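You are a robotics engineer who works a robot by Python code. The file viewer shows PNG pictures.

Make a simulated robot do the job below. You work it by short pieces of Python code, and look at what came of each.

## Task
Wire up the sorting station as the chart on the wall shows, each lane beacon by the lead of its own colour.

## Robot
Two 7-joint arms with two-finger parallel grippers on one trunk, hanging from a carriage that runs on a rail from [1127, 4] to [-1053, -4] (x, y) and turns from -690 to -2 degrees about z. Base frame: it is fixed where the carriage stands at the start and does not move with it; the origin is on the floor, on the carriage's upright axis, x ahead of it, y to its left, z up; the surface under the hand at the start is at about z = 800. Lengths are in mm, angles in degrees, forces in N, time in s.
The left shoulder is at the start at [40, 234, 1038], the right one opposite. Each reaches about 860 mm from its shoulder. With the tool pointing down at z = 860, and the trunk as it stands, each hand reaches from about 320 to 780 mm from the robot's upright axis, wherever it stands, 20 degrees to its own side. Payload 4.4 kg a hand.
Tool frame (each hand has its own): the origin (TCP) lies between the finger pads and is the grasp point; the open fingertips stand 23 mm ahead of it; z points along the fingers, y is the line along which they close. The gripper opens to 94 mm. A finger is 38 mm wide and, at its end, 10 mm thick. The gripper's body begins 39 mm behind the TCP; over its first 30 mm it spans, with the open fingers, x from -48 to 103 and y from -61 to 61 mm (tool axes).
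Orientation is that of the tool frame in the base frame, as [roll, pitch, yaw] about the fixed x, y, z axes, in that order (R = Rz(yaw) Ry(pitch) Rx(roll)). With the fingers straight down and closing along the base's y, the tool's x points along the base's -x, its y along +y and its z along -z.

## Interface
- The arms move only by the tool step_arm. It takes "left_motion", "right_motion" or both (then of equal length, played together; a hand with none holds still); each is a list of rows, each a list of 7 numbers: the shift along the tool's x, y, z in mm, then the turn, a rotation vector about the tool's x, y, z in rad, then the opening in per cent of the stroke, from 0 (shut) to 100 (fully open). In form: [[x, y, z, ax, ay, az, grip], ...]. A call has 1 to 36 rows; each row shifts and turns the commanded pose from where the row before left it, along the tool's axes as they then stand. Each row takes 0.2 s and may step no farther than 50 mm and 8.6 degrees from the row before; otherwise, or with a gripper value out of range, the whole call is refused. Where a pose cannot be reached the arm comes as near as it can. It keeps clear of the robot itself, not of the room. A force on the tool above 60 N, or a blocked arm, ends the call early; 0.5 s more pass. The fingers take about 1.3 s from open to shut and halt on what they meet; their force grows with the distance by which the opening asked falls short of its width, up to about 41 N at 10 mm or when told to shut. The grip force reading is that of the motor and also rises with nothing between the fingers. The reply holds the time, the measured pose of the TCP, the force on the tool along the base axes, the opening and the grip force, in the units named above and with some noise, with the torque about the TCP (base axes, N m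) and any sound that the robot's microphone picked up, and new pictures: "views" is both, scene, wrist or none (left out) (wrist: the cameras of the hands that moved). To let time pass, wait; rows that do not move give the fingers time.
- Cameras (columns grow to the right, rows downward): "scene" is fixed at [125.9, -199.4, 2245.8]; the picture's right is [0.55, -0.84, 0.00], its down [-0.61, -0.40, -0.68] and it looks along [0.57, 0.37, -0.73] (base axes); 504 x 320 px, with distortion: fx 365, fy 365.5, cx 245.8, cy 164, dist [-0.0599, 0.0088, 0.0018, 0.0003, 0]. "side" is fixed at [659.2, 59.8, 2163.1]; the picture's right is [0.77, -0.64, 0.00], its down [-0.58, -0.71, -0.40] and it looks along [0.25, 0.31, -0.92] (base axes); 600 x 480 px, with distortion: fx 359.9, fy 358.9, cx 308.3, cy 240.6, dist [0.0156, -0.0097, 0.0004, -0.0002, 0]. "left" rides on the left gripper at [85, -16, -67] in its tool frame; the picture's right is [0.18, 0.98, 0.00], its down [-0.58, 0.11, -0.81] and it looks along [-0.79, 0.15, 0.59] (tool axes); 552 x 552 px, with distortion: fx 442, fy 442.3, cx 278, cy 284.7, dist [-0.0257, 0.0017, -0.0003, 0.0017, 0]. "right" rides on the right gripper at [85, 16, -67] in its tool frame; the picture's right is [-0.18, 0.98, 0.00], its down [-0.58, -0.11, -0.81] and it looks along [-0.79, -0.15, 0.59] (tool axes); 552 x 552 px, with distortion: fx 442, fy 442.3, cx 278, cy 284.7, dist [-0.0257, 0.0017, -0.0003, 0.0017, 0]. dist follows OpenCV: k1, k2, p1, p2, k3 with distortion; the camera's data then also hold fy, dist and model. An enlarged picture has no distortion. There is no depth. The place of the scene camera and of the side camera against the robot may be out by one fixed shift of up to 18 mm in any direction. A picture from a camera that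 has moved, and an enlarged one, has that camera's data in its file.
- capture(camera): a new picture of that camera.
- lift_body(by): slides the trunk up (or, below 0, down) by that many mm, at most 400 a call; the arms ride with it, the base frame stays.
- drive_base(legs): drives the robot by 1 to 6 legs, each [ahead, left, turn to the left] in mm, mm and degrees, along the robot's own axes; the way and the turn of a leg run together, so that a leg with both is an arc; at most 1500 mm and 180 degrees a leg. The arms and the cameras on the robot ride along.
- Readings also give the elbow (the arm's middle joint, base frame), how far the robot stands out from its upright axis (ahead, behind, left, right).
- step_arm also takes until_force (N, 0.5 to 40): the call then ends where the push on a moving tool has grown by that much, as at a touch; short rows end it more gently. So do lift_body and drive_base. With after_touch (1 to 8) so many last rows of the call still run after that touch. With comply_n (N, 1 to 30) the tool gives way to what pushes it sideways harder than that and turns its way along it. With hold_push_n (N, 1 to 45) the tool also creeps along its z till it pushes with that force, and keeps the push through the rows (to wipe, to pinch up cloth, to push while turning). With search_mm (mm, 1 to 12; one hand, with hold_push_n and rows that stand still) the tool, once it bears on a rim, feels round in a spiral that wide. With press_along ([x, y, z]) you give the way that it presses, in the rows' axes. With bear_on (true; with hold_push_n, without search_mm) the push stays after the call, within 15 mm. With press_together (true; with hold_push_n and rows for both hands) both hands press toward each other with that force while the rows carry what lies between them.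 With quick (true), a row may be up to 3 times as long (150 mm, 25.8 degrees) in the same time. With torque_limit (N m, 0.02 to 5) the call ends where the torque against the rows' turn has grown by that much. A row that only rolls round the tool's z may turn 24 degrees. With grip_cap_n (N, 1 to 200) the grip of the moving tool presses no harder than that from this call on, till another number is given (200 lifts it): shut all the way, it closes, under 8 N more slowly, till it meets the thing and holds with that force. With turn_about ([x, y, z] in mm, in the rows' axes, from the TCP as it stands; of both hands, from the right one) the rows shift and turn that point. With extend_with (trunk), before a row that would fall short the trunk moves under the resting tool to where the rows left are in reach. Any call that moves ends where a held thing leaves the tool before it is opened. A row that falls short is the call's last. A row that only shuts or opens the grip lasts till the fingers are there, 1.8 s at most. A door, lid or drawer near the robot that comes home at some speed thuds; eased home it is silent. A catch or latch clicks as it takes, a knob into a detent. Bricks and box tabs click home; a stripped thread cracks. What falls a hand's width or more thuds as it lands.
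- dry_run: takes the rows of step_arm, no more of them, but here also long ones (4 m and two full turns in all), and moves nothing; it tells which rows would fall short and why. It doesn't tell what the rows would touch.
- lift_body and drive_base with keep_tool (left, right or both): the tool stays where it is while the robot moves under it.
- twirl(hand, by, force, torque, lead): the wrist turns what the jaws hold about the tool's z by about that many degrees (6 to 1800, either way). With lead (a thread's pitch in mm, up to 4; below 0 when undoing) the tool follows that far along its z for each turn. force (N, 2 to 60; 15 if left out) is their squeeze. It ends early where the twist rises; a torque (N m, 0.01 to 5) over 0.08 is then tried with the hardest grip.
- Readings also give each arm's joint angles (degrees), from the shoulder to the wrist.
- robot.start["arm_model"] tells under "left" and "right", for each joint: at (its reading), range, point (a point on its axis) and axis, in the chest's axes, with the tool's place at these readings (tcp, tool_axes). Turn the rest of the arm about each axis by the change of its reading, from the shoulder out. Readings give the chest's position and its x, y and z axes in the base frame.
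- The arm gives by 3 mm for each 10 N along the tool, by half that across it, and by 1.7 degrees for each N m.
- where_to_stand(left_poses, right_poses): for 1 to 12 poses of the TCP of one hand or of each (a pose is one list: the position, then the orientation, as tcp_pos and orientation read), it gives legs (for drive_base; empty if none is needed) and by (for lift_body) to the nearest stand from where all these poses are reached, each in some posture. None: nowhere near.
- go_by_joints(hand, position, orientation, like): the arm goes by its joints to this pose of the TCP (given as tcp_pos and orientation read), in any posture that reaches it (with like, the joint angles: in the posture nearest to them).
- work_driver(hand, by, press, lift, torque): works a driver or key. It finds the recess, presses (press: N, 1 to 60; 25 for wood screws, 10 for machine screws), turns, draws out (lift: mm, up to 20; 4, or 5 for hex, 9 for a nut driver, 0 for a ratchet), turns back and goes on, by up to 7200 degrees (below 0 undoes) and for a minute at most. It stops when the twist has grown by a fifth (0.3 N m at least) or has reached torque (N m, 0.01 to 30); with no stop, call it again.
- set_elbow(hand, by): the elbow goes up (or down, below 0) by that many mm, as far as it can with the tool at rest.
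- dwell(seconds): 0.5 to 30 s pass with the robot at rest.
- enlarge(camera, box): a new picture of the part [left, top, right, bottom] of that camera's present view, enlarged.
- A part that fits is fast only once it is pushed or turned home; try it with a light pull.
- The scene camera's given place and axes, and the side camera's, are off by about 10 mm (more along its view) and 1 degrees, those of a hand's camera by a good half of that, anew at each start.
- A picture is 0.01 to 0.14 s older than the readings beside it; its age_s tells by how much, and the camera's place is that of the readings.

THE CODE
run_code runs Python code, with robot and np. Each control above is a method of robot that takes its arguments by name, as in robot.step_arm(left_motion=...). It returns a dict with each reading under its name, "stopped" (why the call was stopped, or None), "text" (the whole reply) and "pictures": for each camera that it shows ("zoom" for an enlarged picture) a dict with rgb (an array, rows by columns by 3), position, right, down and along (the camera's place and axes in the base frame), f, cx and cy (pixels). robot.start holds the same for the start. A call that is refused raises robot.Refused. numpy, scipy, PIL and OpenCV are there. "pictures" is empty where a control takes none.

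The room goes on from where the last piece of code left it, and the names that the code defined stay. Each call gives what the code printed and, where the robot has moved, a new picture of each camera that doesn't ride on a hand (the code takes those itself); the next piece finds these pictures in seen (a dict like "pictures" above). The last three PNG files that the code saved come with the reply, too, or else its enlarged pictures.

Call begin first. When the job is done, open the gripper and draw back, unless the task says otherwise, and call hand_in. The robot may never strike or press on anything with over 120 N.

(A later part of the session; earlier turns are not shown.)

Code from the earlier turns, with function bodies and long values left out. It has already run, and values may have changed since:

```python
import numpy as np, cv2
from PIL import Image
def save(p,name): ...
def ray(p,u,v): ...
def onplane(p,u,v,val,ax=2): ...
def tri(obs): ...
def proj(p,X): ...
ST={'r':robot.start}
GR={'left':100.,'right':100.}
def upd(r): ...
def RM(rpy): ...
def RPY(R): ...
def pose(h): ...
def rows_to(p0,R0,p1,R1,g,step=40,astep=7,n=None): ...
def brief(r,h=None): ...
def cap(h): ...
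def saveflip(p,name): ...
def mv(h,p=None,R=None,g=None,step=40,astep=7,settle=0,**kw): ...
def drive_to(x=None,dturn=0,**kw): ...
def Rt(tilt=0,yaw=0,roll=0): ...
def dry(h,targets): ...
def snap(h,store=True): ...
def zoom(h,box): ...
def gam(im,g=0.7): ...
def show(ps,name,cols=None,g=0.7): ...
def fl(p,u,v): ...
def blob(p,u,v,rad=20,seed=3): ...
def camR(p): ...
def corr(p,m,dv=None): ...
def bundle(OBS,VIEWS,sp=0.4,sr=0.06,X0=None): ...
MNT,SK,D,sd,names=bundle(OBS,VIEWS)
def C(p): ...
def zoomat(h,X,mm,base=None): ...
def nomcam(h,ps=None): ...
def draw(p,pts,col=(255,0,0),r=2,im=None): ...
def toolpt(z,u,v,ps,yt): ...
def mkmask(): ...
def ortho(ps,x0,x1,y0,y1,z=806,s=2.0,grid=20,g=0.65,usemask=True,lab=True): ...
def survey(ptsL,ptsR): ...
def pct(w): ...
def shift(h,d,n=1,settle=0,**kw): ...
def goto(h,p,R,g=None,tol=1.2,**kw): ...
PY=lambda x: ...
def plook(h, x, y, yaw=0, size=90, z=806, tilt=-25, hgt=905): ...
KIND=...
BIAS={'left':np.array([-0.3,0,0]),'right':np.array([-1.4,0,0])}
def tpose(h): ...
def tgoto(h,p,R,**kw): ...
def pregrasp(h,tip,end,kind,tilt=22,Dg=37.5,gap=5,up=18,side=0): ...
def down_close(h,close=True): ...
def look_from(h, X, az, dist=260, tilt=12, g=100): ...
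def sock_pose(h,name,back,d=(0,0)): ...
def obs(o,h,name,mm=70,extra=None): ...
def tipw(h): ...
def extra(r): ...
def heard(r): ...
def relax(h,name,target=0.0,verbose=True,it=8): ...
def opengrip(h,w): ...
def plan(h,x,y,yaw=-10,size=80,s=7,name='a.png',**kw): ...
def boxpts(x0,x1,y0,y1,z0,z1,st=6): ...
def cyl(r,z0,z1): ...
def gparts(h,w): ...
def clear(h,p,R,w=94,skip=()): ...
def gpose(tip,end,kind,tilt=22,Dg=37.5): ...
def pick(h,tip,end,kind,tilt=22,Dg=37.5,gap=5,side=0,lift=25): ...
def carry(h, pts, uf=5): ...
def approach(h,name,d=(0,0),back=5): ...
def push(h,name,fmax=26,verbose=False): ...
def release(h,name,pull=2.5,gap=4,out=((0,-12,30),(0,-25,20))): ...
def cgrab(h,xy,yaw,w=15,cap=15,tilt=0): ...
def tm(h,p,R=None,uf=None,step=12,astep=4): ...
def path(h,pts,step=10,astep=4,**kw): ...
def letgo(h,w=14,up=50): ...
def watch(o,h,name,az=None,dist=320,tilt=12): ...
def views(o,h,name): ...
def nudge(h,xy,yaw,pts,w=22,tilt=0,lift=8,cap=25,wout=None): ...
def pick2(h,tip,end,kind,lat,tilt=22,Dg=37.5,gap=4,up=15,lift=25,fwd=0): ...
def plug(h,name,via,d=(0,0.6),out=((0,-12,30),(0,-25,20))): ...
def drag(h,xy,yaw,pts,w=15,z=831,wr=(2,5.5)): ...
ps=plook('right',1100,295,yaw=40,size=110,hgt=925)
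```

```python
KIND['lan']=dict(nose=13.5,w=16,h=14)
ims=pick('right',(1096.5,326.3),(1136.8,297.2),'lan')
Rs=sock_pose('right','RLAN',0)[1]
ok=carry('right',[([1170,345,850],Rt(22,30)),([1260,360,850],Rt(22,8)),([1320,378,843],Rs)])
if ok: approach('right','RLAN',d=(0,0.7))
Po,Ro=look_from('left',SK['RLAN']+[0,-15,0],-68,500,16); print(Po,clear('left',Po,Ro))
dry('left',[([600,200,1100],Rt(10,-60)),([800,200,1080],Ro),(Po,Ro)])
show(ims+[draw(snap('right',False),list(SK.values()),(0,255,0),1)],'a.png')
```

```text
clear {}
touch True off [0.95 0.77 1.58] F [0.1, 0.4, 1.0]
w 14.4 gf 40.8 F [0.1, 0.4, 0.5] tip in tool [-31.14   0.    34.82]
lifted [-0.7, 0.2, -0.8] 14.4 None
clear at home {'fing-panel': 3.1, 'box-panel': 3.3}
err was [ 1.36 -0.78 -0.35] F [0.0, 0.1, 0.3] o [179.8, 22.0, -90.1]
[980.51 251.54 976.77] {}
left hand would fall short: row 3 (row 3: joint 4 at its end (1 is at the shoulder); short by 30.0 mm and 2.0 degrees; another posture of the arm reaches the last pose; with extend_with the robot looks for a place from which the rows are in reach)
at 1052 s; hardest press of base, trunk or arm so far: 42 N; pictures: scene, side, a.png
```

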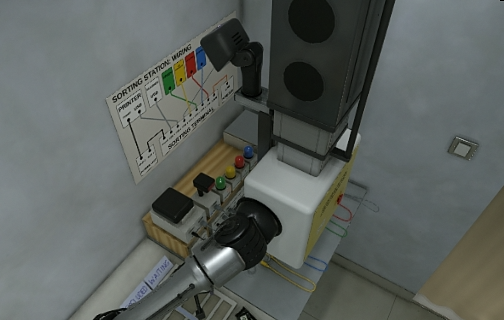

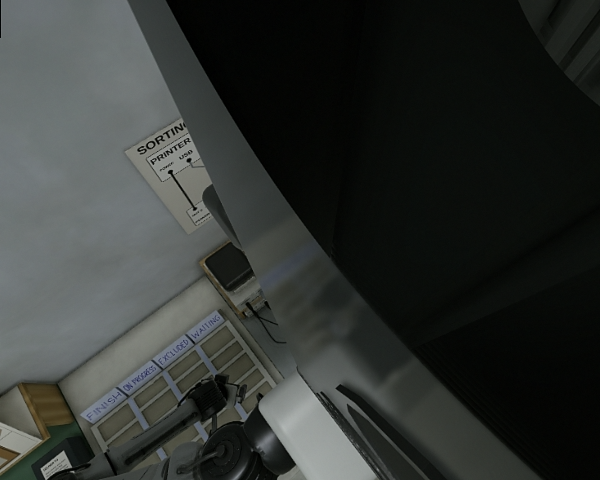

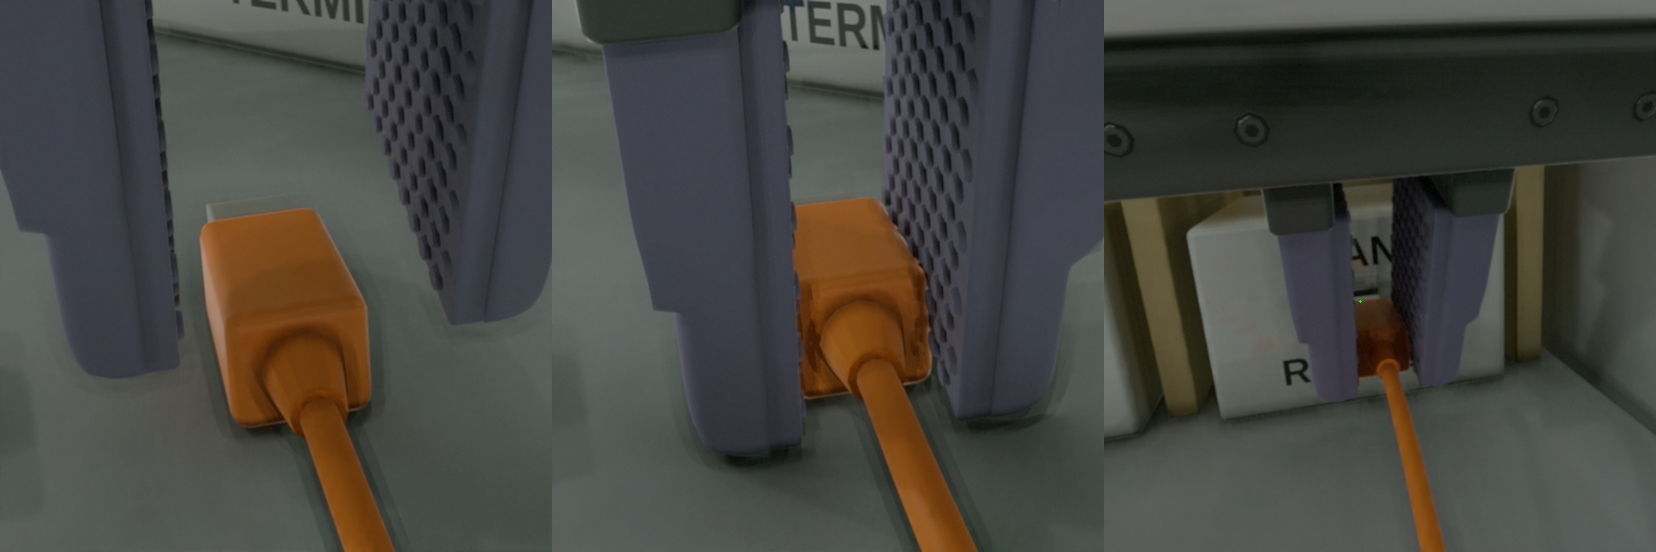

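```python
s=push('right','RLAN')
if s=='home':
    release('right','RLAN')
    a=zoomat('right',SK['RLAN']+[0,-15,0],80)
    mv('right',[1200,270,980],Rt(0,20),g=100)
    ps=plook('right',1130,290,yaw=30,size=170,hgt=955)
    Image.fromarray(ortho(ps,1030,1230,200,380,s=4,grid=10,z=807)).save('a.png'); show([a],'b.png')
```

```text
-3.0/0 -1.6/-1 -0.9/0 0.2/0 2.4/0 4.3/1 4.7/3 5.0/2 5.2/4 6.2/5 7.9/5 8.4/6 9.4/6 9.8/8 10.1/9 10.3/11 10.5/13 12.8/9*heard: snap 13.2/9 13.3/11 14.5/14
home tip [ 1.14 14.51 -0.36] F [  0.1 -14.3   2.5] w 14.4
pull [-1.2, 2.4, 0.2] moved 0.01 []
rest [ 1.11 14.51 -0.25] [-1.2, -2.8, 1.5]
at 1089 s; hardest press of base, trunk or arm so far: 42 N; pictures: scene, side, a.png, b.png
```

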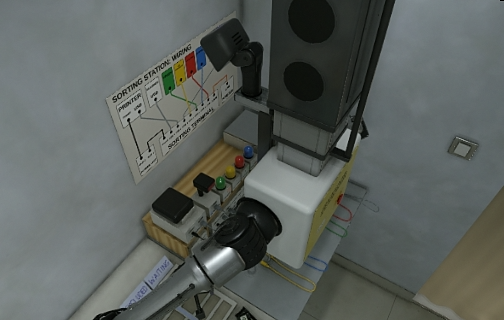

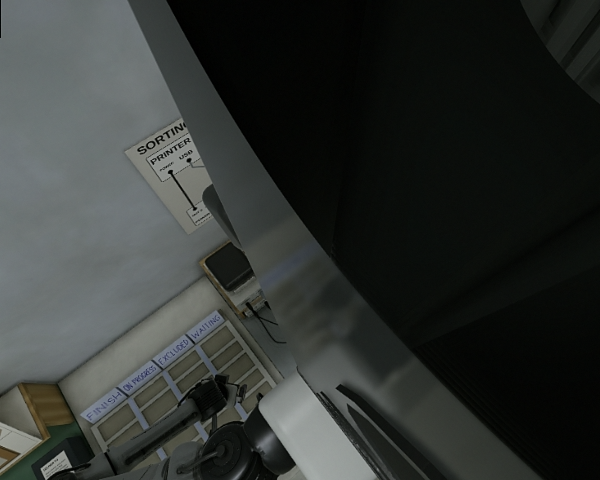

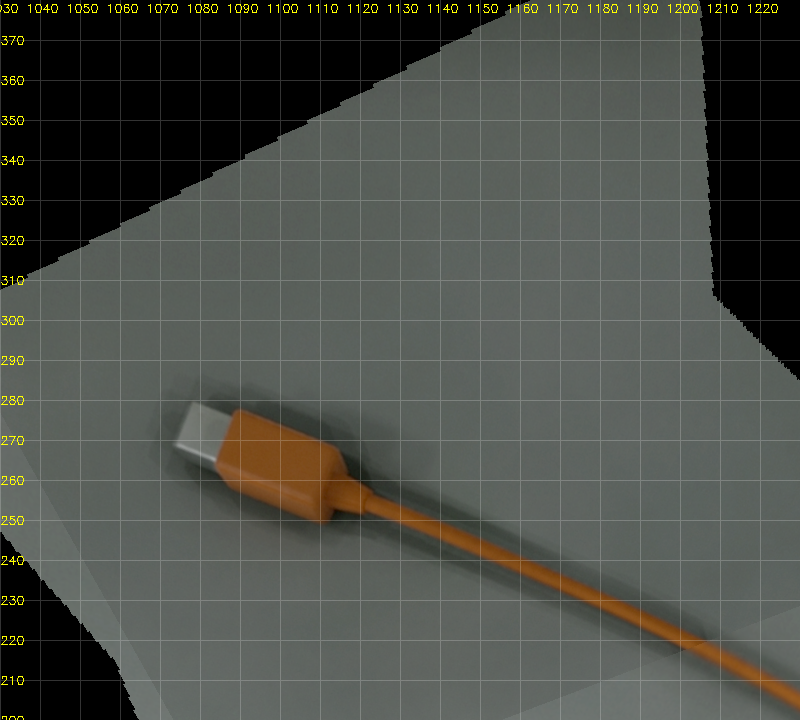

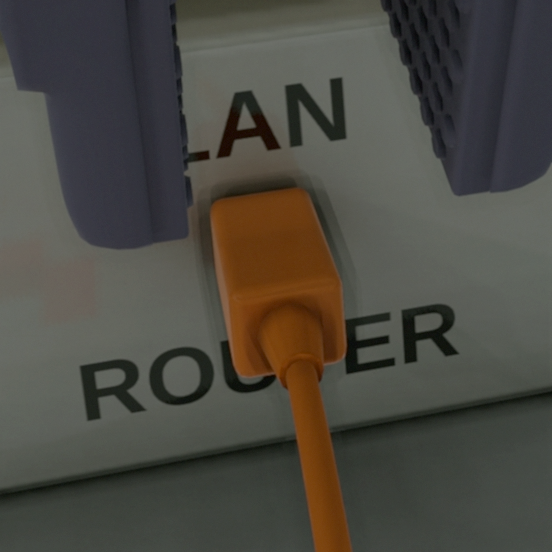

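```python
ims=pick('right',(1075.6,273),(1122.2,254.5),'lan')
s,i2=plug('right','LAN',[(1110,320,845,45),(1170,355,845,15)],d=(0.3,0.3))
mv('right',[1220,250,1000],Rt(0,0),g=100)
ps=survey([],[([1260,-20,1020],Rt(-25,5)),([1250,170,1040],Rt(-25,5))])
ps+=plook('right',1295,110,yaw=10,size=120,hgt=925)
Image.fromarray(ortho(ps,1140,1410,-60,330,s=2.4,grid=20,z=805)).save('b.png')
show(ims[1:]+i2,'a.png',3)
```

```text
clear {}
touch True off [ 0.01 -0.84  0.48] F [-0.3, -0.8, 0.1]
w 14.7 gf 41.9 F [-0.5, -0.2, -0.1] tip in tool [-31.23   0.    34.77]
lifted [1.6, 0.1, 0.5] 14.7 None
clear at home {'fing-panel': 2.9, 'box-panel': 3.0}
err was [0.18 0.08 0.33] F [-0.1, -0.2, 0.0] o [179.9, 21.7, -89.6]
-3.3/1 0.1/-1 -0.4/-0 2.0/1 2.7/2 2.8/2 3.1/2 5.1/3 5.2/4 7.4/4 7.6/5 8.3/7 8.7/7 8.5/9 8.7/11 8.9/11 11.9/8*heard: snap 14.6/10 14.6/11 14.7/12
home tip [ 1.22 14.7  -0.13] F [  0.9 -12.1   1. ] w 14.7
pull [0.8, 2.6, -1.0] moved -0.04 []
rest [ 1.22 14.66 -0.02] [-0.3, -0.3, 0.4]
right [1258.3, -20.2, 1021.2] [1168.3, -230.2, 1319.2] [-180.0, -25.1, -84.9]
right [1252.3, 171.5, 1040.4] [1264.9, -72.9, 1286.6] [-179.9, -25.1, -85.0]
at 1146 s; hardest press of base, trunk or arm so far: 42 N; pictures: scene, side, b.png, a.png
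```

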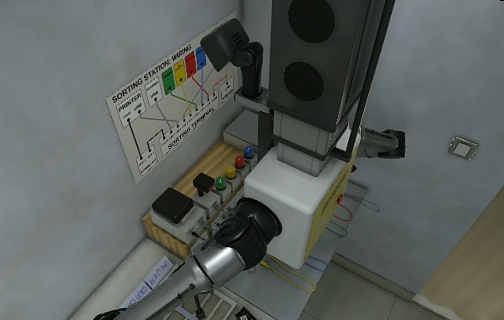

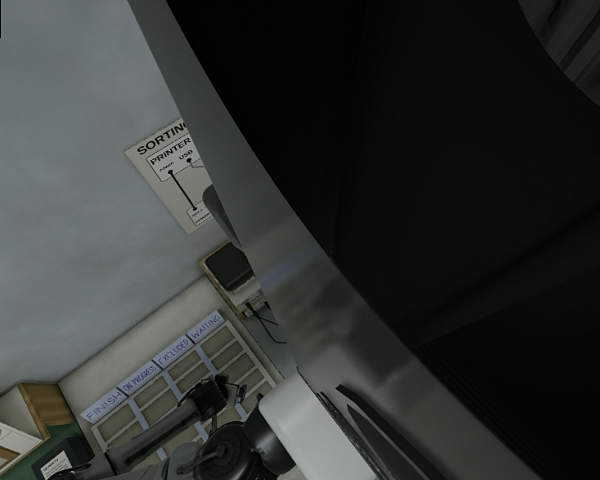

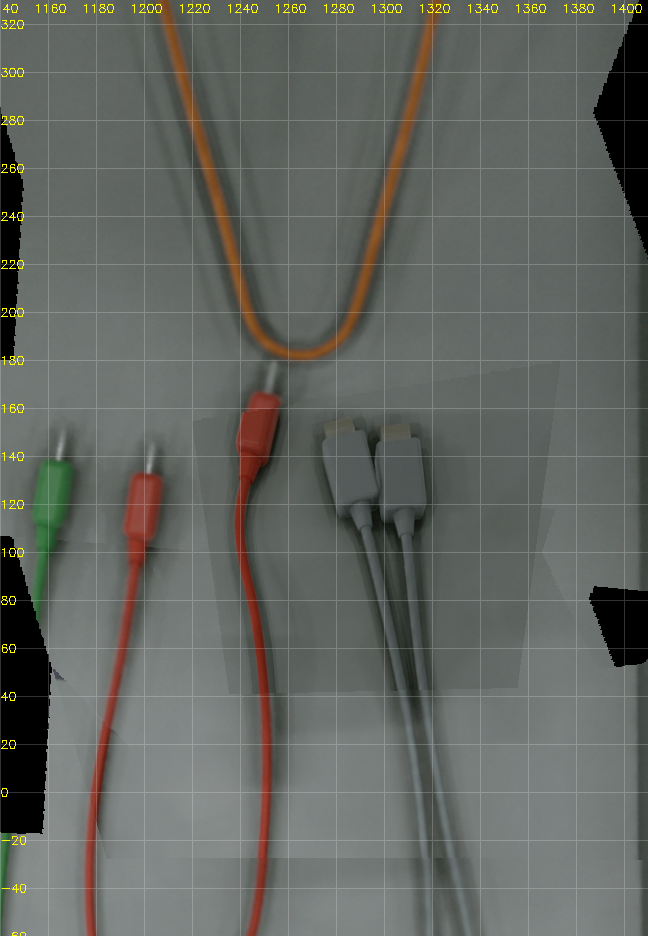

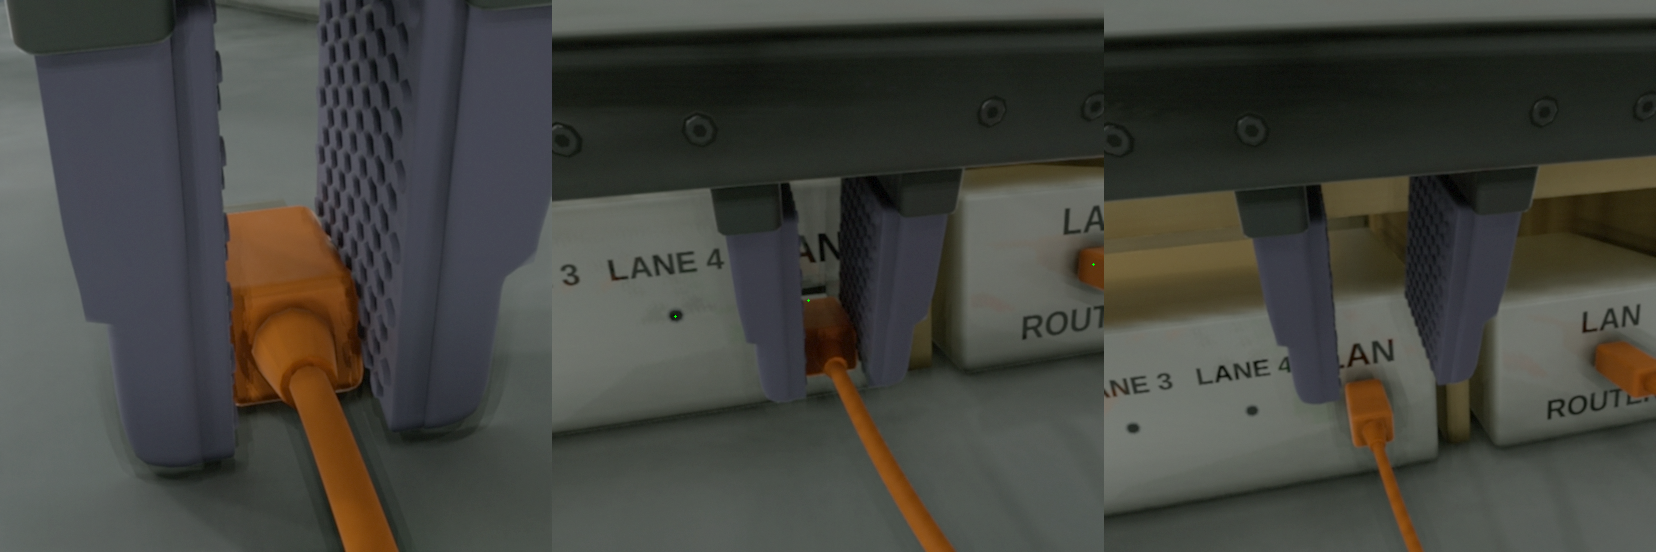

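```python
def rub(h,xy,yaw,d,top=812,press=0.9):
    R=Rt(0,yaw); P=np.array([*xy,top+22.])
    mv(h,P+[0,0,70]-BIAS[h],R,g=0,settle=3); tgoto(h,P+[0,0,10],R)
    r=shift(h,[0,0,-14],n=14,until_force=2.5); print('touch',bool(r['stopped']),tpose(h)[0]-P)
    r=shift(h,[0,0,-press],settle=2); print(r[h+'_force'])
    r=shift(h,[d[0],d[1],0],n=int(np.hypot(*d)/2.5),until_force=8); print(r[h+'_force'],r['stopped'])
    shift(h,[0,0,50],n=4)
rub('right',(1311,130),0,(24,0))
mv('right',[1300,60,930],Rt(-10,5),g=100)
ps=plan('right',1295,132,yaw=10,size=110,s=6,hgt=925)
```

```text
touch True [-0.5 -1.5  1.5]
[-0.9, -1.2, 2.5]
[-0.4, 0.2, 3.8] None
at 1159 s; hardest press of base, trunk or arm so far: 42 N; pictures: scene, side, a.png
```

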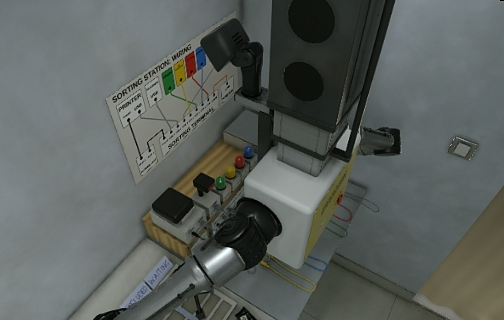

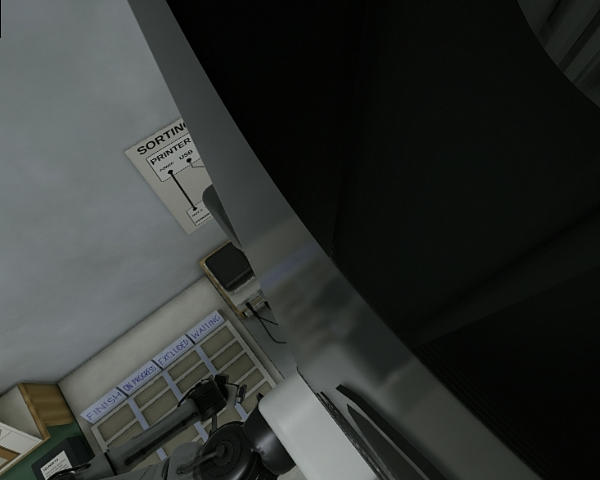

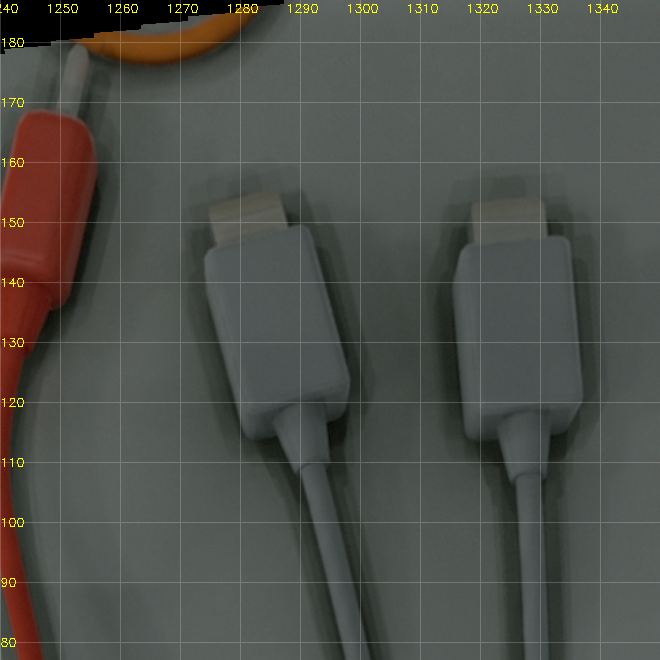

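```python
ims=pick('right',(1280.8,153.8),(1292,108.8),'usb',gap=4)
Rs=sock_pose('right','USB3',0)[1]
ok=carry('right',[([1270,200,1000],Rt(22,10)),([1180,290,1040],Rt(22,15)),([1020,320,1000],Rt(22,10))])
mv('left',[600,130,1040],Rt(10,-70)); mv('left',[760,60,1040],Rt(10,-85),settle=2); a=snap('left',False)
show(ims+[a],'a.png'); brief(ST['r'])
```

```text
clear {}
touch True off [ 1.33 -0.97  0.68] F [0.2, 0.1, -0.1]
w 16.8 gf 40.7 F [-0.1, -0.6, 0.4] tip in tool [-27.64   0.    34.32]
lifted [0.6, -0.3, 0.1] 16.8 None
left p [ 757.5   59.2 1039.8] o [-180.    10.  -175.1] F [-0.8 -0.1 -0.2] w 94.0 gf 0.1 elb [ 476.4  261.2 1172.5] q [  38    7 -121  128   21  -92   45]
right p [1028.6  281.8 1020.7] o [179.6  21.8 -80.2] F [-0.5 -0.2 -0.3] w 16.8 gf 41.2 elb [1105.5  -98.9 1160.7] q [-28  22   0 128  19 -75   4]
at 1194 s; hardest press of base, trunk or arm so far: 42 N; pictures: scene, side, a.png
```

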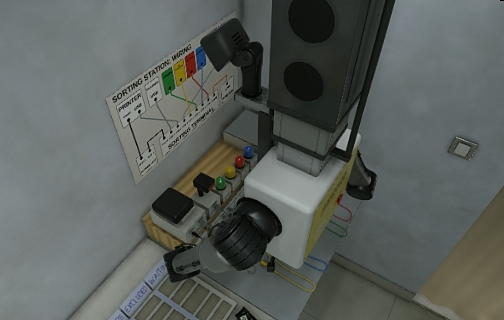

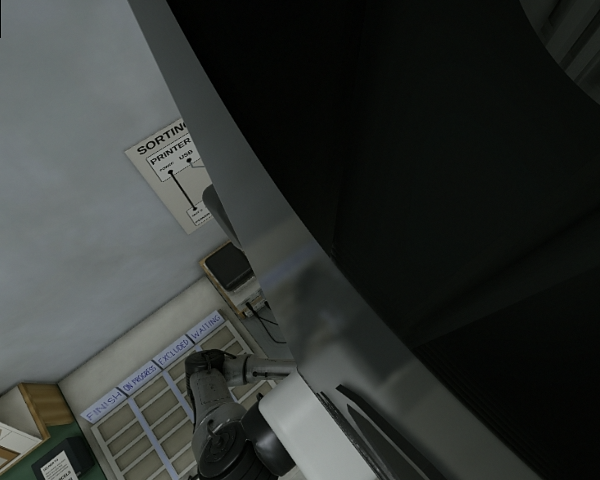

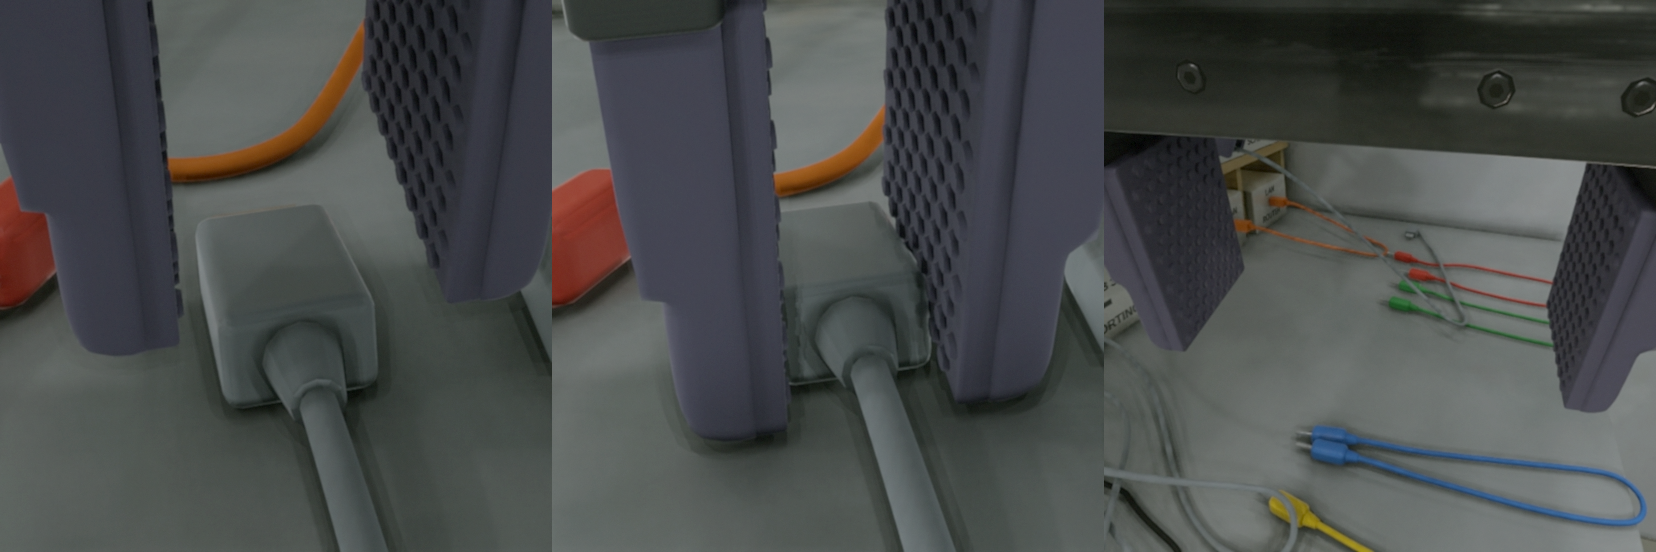

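```python
s,i2=plug('right','USB3',[(975,335,880)],d=(0,0.7))
a=snap('left',False)
mv('right',[1000,270,1000],Rt(0,0),g=100)
ps=survey([],[([1080,100,1040],Rt(-25,5)),([1260,100,1030],Rt(-25,5))])
Image.fromarray(ortho(ps,940,1420,20,320,s=2,grid=20,z=805)).save('b.png')
show(i2+[a],'a.png',3)
```

```text
clear at home {'fing-panel': 4.0, 'box-panel': 3.9}
err was [-0.84 -0.86 -0.89] F [0.2, 0.2, -0.6] o [-179.9, 21.3, -89.8]
-2.4/-0 -1.6/-0 -0.9/0 1.2/-0 2.1/-0 2.4/1 3.0/3 3.5/3 3.9/5 5.2/6 5.8/8 6.1/9 8.1/10 8.3/12 9.6/8 10.2/10*heard: snap 9.7/12 9.7/14
home tip [0.25 9.72 0.87] F [  1.1 -14.5   0.2] w 16.8
pull [0.3, 2.1, -1.2] moved -0.01 []
rest [0.24 9.81 1.  ] [-0.5, 0.1, -0.6]
right [1079.1, 99.9, 1039.5] [1170.3, -140.2, 1224.0] [179.6, -25.1, -85.2]
right [1260.4, 98.3, 1029.5] [1249.2, -133.1, 1309.2] [-180.0, -24.9, -85.2]
at 1242 s; hardest press of base, trunk or arm so far: 42 N; pictures: scene, side, b.png, a.png
```

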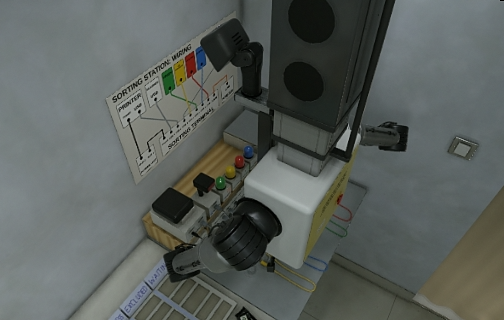

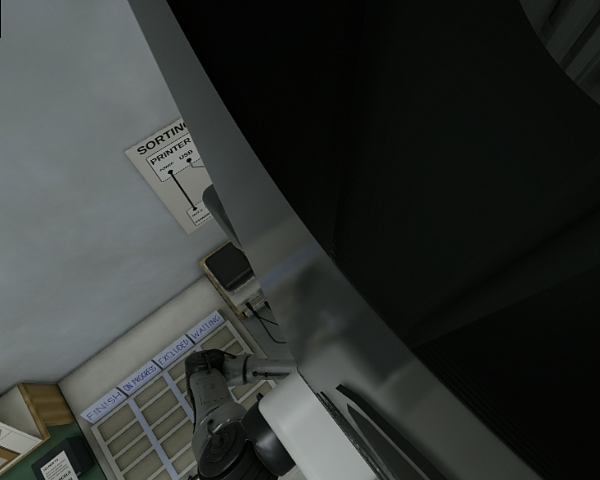

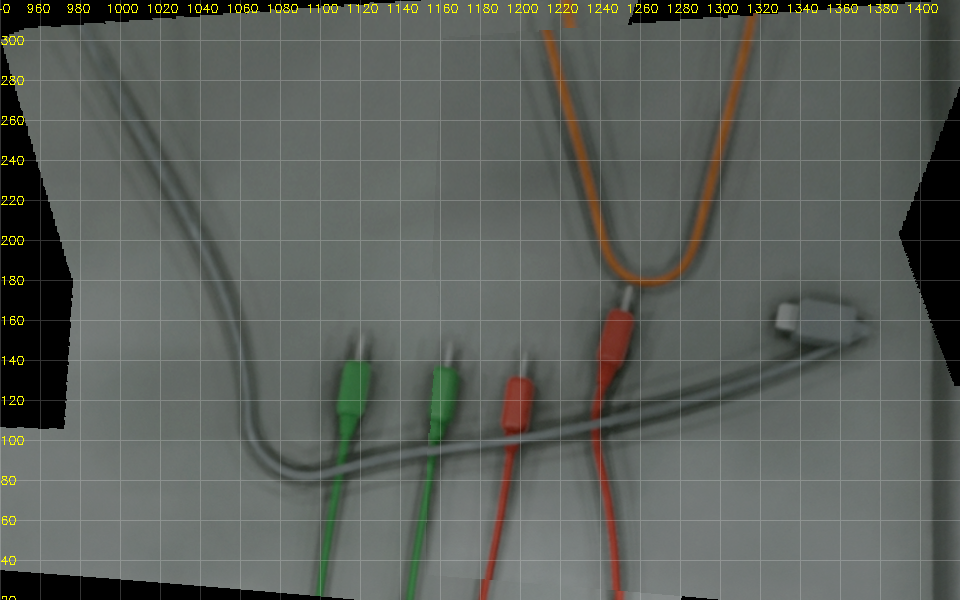

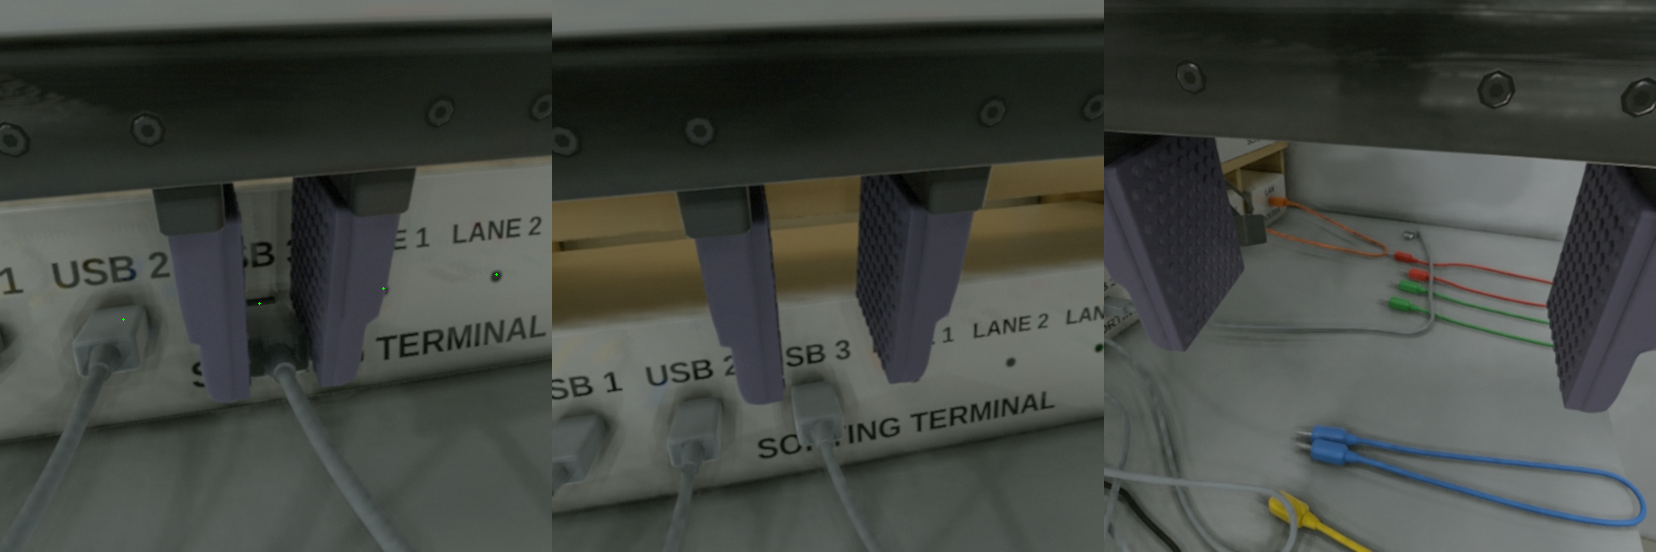

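```python
def rub2(h,xy,yaw,pts,top=812,press=0.9):
    R=Rt(0,yaw); P=np.array([*xy,top+22.])
    for x,y,yw in [(*xy,yaw)]+list(pts):
        cl=clear(h,np.array([x,y,P[2]]),Rt(0,yw),0); assert all(v>3 for v in cl.values()),cl
    mv(h,P+[0,0,60]-BIAS[h],R,g=0,settle=3); tgoto(h,P+[0,0,10],R)
    r=shift(h,[0,0,-14],n=14,until_force=2.5); print('touch',bool(r['stopped']),tpose(h)[0]-P)
    r=shift(h,[0,0,-press],settle=2); print(r[h+'_force'])
    x0,y0,w0=*xy,yaw
    for x,y,yw in pts:
        rows=rows_to(np.array([x0,y0,0.]),Rt(0,w0),[x,y,0],Rt(0,yw),0,step=3,astep=3); x0,y0,w0=x,y,yw
        r=upd(robot.step_arm(**{h+'_motion':rows},until_force=8)); print(r[h+'_force'],r['stopped'])
    shift(h,[0,0,50],n=4)
mv('left',[600,130,1040],Rt(10,-70))
ps=plan('right',1335,155,yaw=0,size=110,s=5,hgt=935); brief(ST['r'],'right')
dry('right',[([1320,158,900],Rt(0,-60)),([1349,158,834],Rt(0,-70)),([1300,140,834],Rt(0,-125)),([1300,140,884],Rt(0,29))])
```

```text
right p [1312.9   82.   934.8] o [179.8 -25.3 -89.4] F [-0.3  0.3  0.2] w 94.0 gf 0.1 elb [1238.2 -107.  1269.6] q [-42  46  13  90  48 -83 -10]
every row is in reach
at 1245 s; hardest press of base, trunk or arm so far: 42 N; pictures: scene, side, a.png
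```

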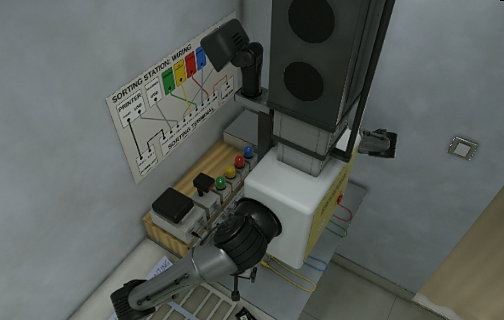

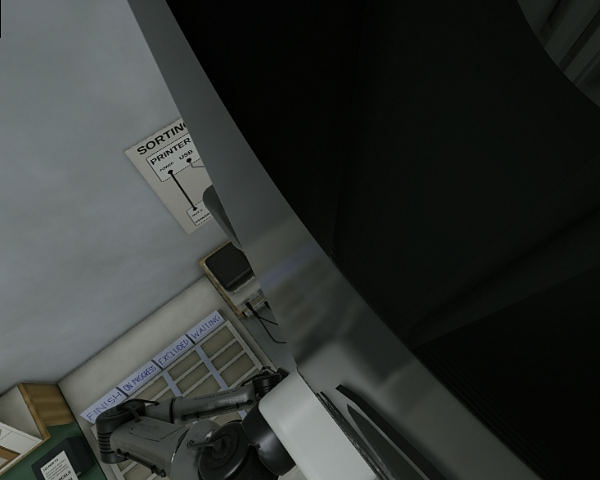

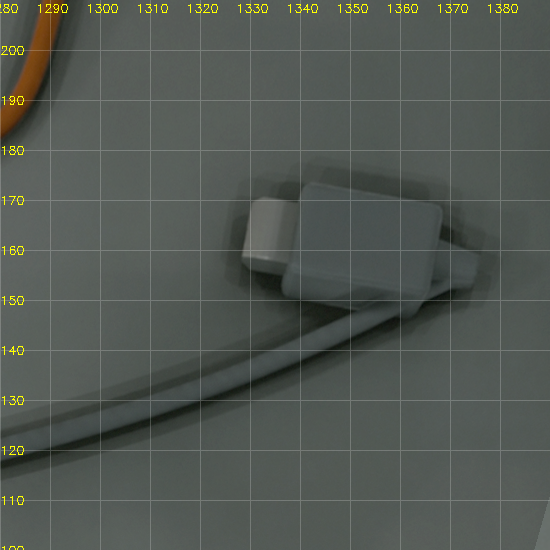

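```python
mv('right',[1300,150,920],Rt(0,-60),g=0)
rub2('right',(1345,161),-90,[(1325,152,-105),(1298,143,-140)])
mv('right',[1290,100,930],Rt(0,-40)); mv('right',[1290,80,930],Rt(-15,0),g=100)
ps=plan('right',1305,140,yaw=0,size=110,s=5,hgt=935)
```

```text
touch True [-1.4  0.   1.4]
[0.2, -0.4, 3.7]
[0.6, 1.7, 2.6] None
[1.6, -0.1, 3.0] None
at 1266 s; hardest press of base, trunk or arm so far: 42 N; pictures: scene, side, a.png
```

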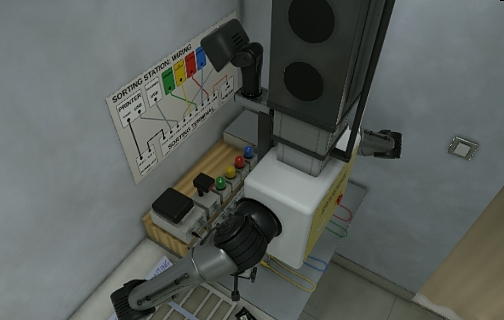

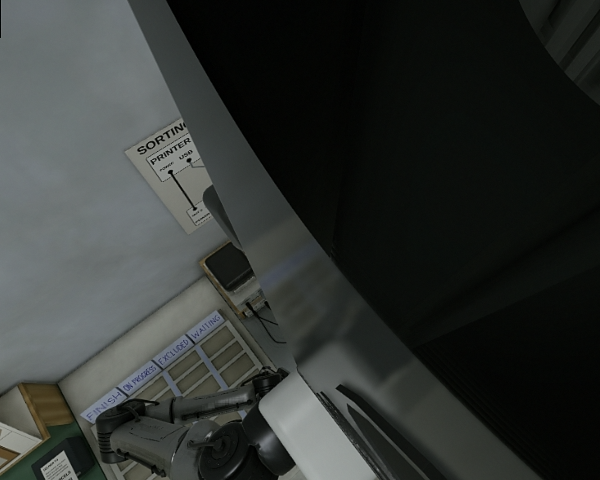

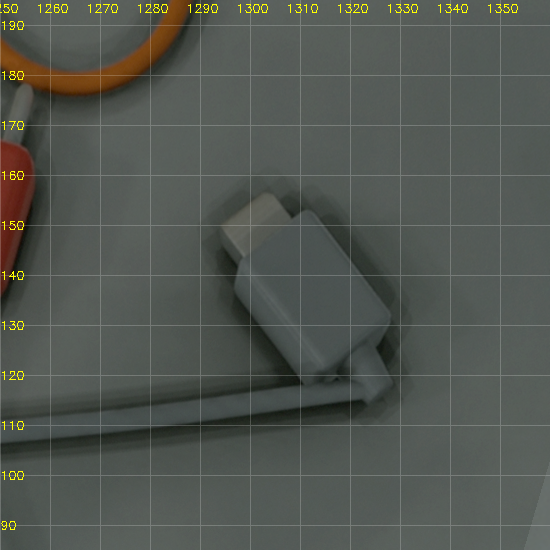

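```python
rub2('right',(1311,136),25,[(1310,138,-20),(1316,132,-62)])
mv('right',[1290,80,930],Rt(-15,-10),g=100)
ps=plan('right',1312,130,yaw=-20,size=90,s=6.5,hgt=925)
mv('right',[1280,200,1030],Rt(10,0)); 
for p,R in (([1290,300,1030],Rt(18,0)),([1270,290,1050],Rt(15,-15))):
    mv('right',p,R,settle=2); z=zoomat('right',SK['SCALE'],60); uv=proj(C(z),SK['SCALE'])[0]; b=blob(z,*uv,rad=110,seed=15)
    print(b,onplane(C(z),b[0],b[1],403.7,1))
show([z],'b.png')
```

```text
touch True [ 1.7 -0.8  1.1]
[-0.7, -0.4, 3.6]
[-0.4, -0.9, 2.2] None
[-1.4, -0.1, 3.6] None
(282.7295424434711, 274.3649633432536, 5945.84177667571) [1288.75  403.7   978.86]
(296.5594669735894, 273.26993545532923, 5610.536992096153) [1290.36  403.7   976.7 ]
at 1288 s; hardest press of base, trunk or arm so far: 42 N; pictures: scene, side, a.png, b.png
```

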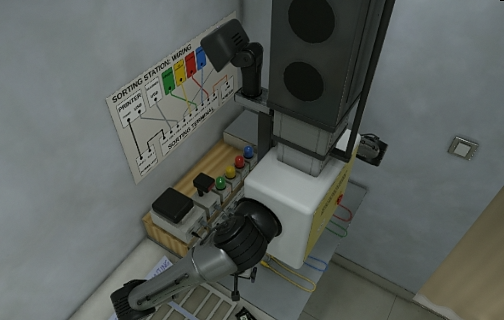

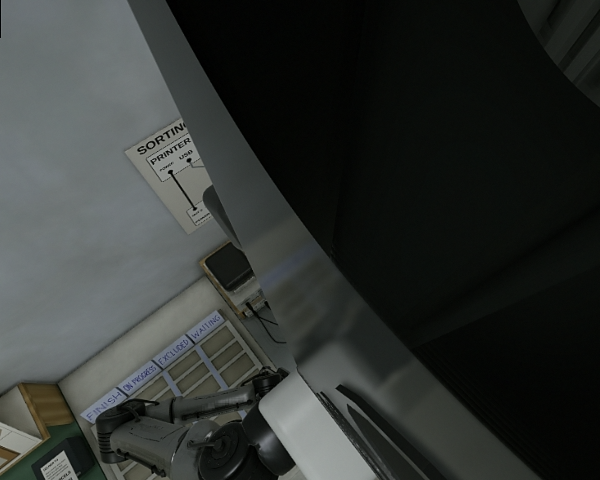

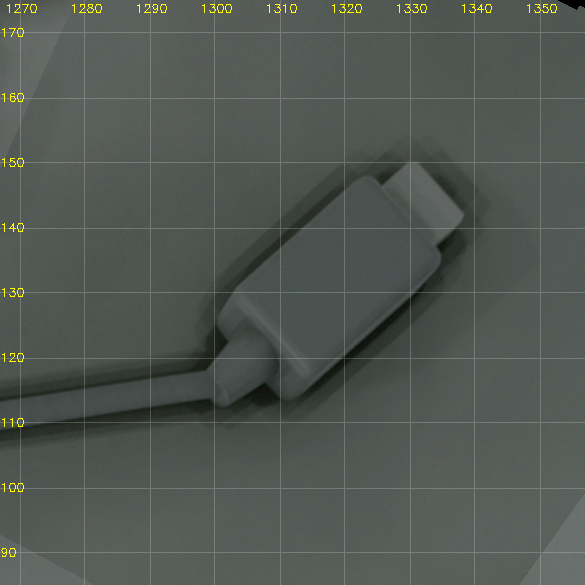

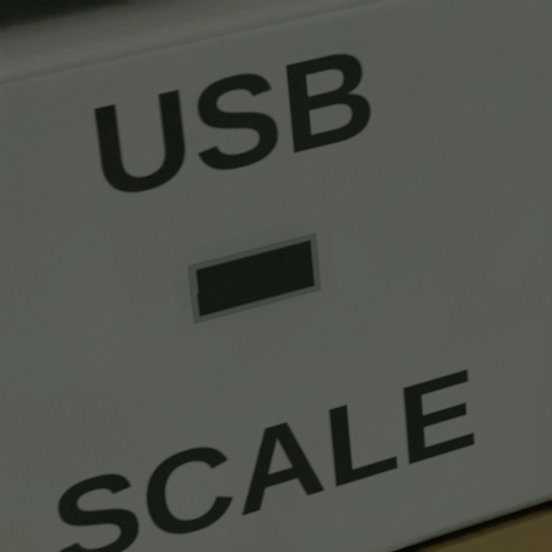

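```python
SK['SCALE']=np.array([1289.7,403.7,977.5])
mv('right',[1290,130,1000],Rt(15,-30))
ims=pick('right',(1334.3,145.5),(1300,115.3),'usb')
s,i2=plug('right','SCALE',[(1320,170,930,-35),(1295,280,985,-10),(1290,340,980)],d=(0.9,0.7),out=((0,-18,25),(0,-30,25)))
show(ims[1:]+i2,'a.png',3)
```

```text
clear {}
touch True off [ 1.46 -0.17 -0.52] F [-0.6, -0.6, 0.3]
w 16.7 gf 41.1 F [0.2, 0.1, -0.8] tip in tool [-25.36   0.    33.67]
lifted [-0.5, -0.1, -1.3] 16.7 None
clear at home {'fing-panel': 1.8, 'box-panel': 3.6}
err was [0.61 0.21 0.3 ] F [0.5, -0.4, 0.0] o [179.8, 22.3, -89.4]
-3.0/1 -1.9/1 0.8/-0 1.3/0 1.5/2 2.5/3 2.9/6 2.4/7 3.8/8 4.1/9 4.2/10 6.3/13 8.0/8*heard: snap 8.4/9 8.5/11 8.5/14
home tip [-0.51  8.52  0.28] F [  0.  -13.7   1.5] w 16.7
pull [0.6, 3.1, -0.8] moved 0.02 []
rest [-0.54  8.5   0.4 ] [0.3, -1.0, 1.0]
at 1344 s; hardest press of base, trunk or arm so far: 42 N; pictures: scene, side, a.png
```

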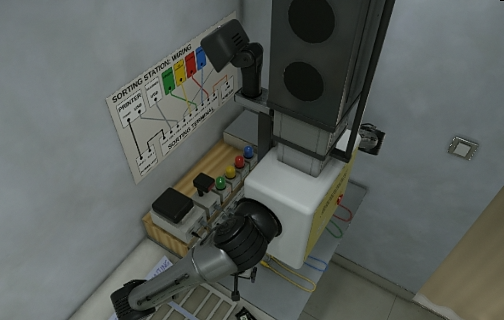

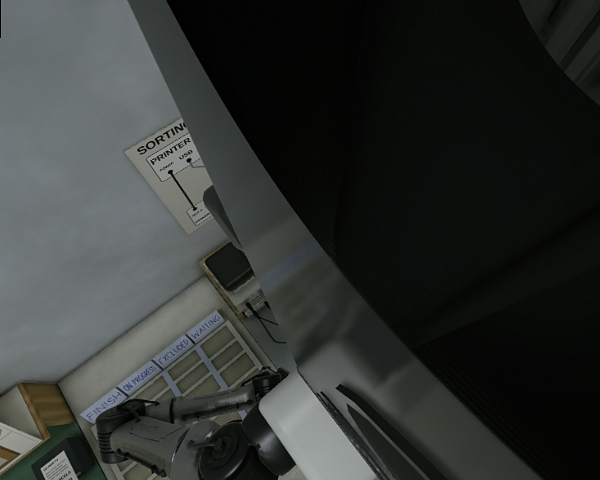

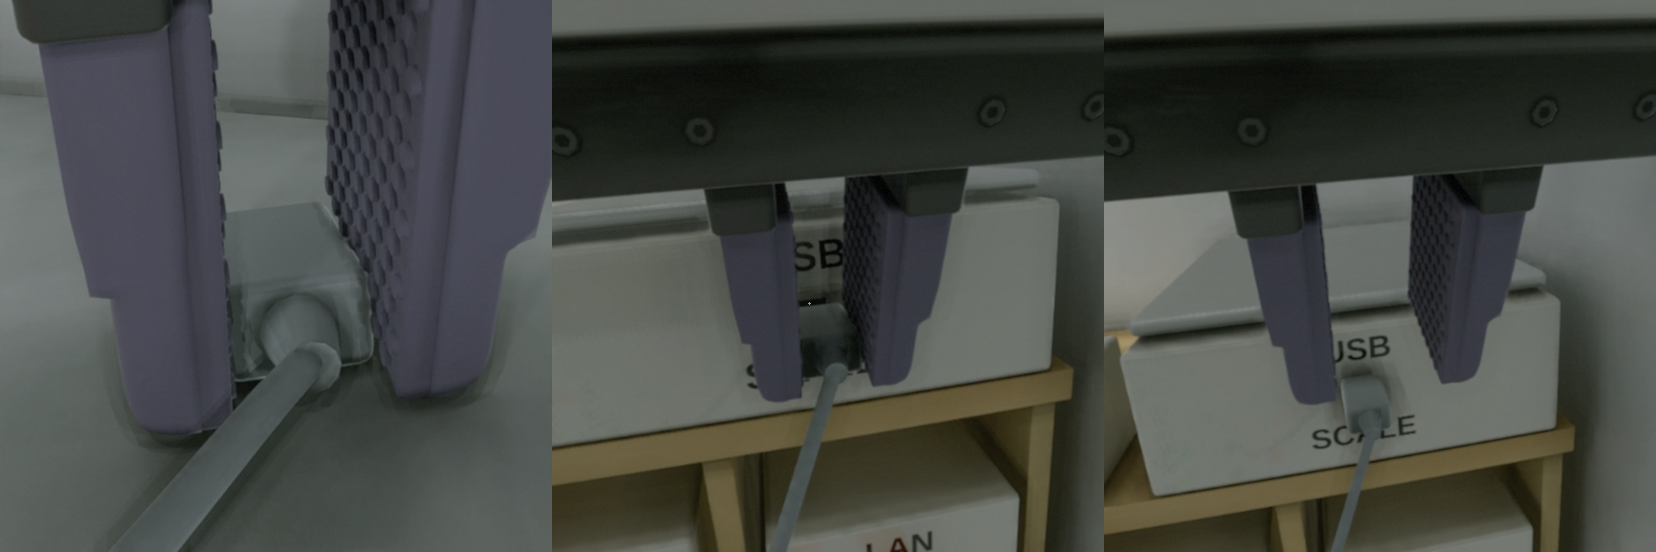

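```python
mv('left',[480,180,1060],Rt(10,-50))
mv('right',[1250,220,1080],Rt(0,0),g=100)
ps=survey([],[([1200,150,1060],Rt(-25,5)),([1180,-30,1020],Rt(-25,5)),([1020,-30,1020],Rt(-28,8)),([1040,170,1060],Rt(-28,8)),([850,100,1050],Rt(-28,8)),([850,-40,1020],Rt(-28,8))])
Image.fromarray(ortho(ps,700,1350,-130,400,s=1.8,grid=50,z=804)).save('a.png')
```

```text
right [1199.6, 151.3, 1059.0] [1281.9, -77.0, 1314.9] [-179.9, -25.2, -85.0]
right [1178.9, -29.5, 1020.9] [1146.6, -245.9, 1319.8] [-179.9, -25.0, -85.2]
right [1020.2, -30.6, 1020.0] [1066.7, -256.9, 1273.1] [179.9, -28.0, -81.9]
right [1039.6, 170.8, 1060.3] [1232.0, -12.0, 1219.9] [179.8, -28.0, -81.9]
right [850.4, 99.6, 1047.5] [1136.6, 48.7, 1145.1] [-179.7, -27.8, -82.0]
right [849.9, -40.6, 1022.9] [1166.7, 14.3, 1164.4] [-179.9, -28.3, -82.3]
at 1356 s; hardest press of base, trunk or arm so far: 42 N; pictures: scene, side, a.png
```

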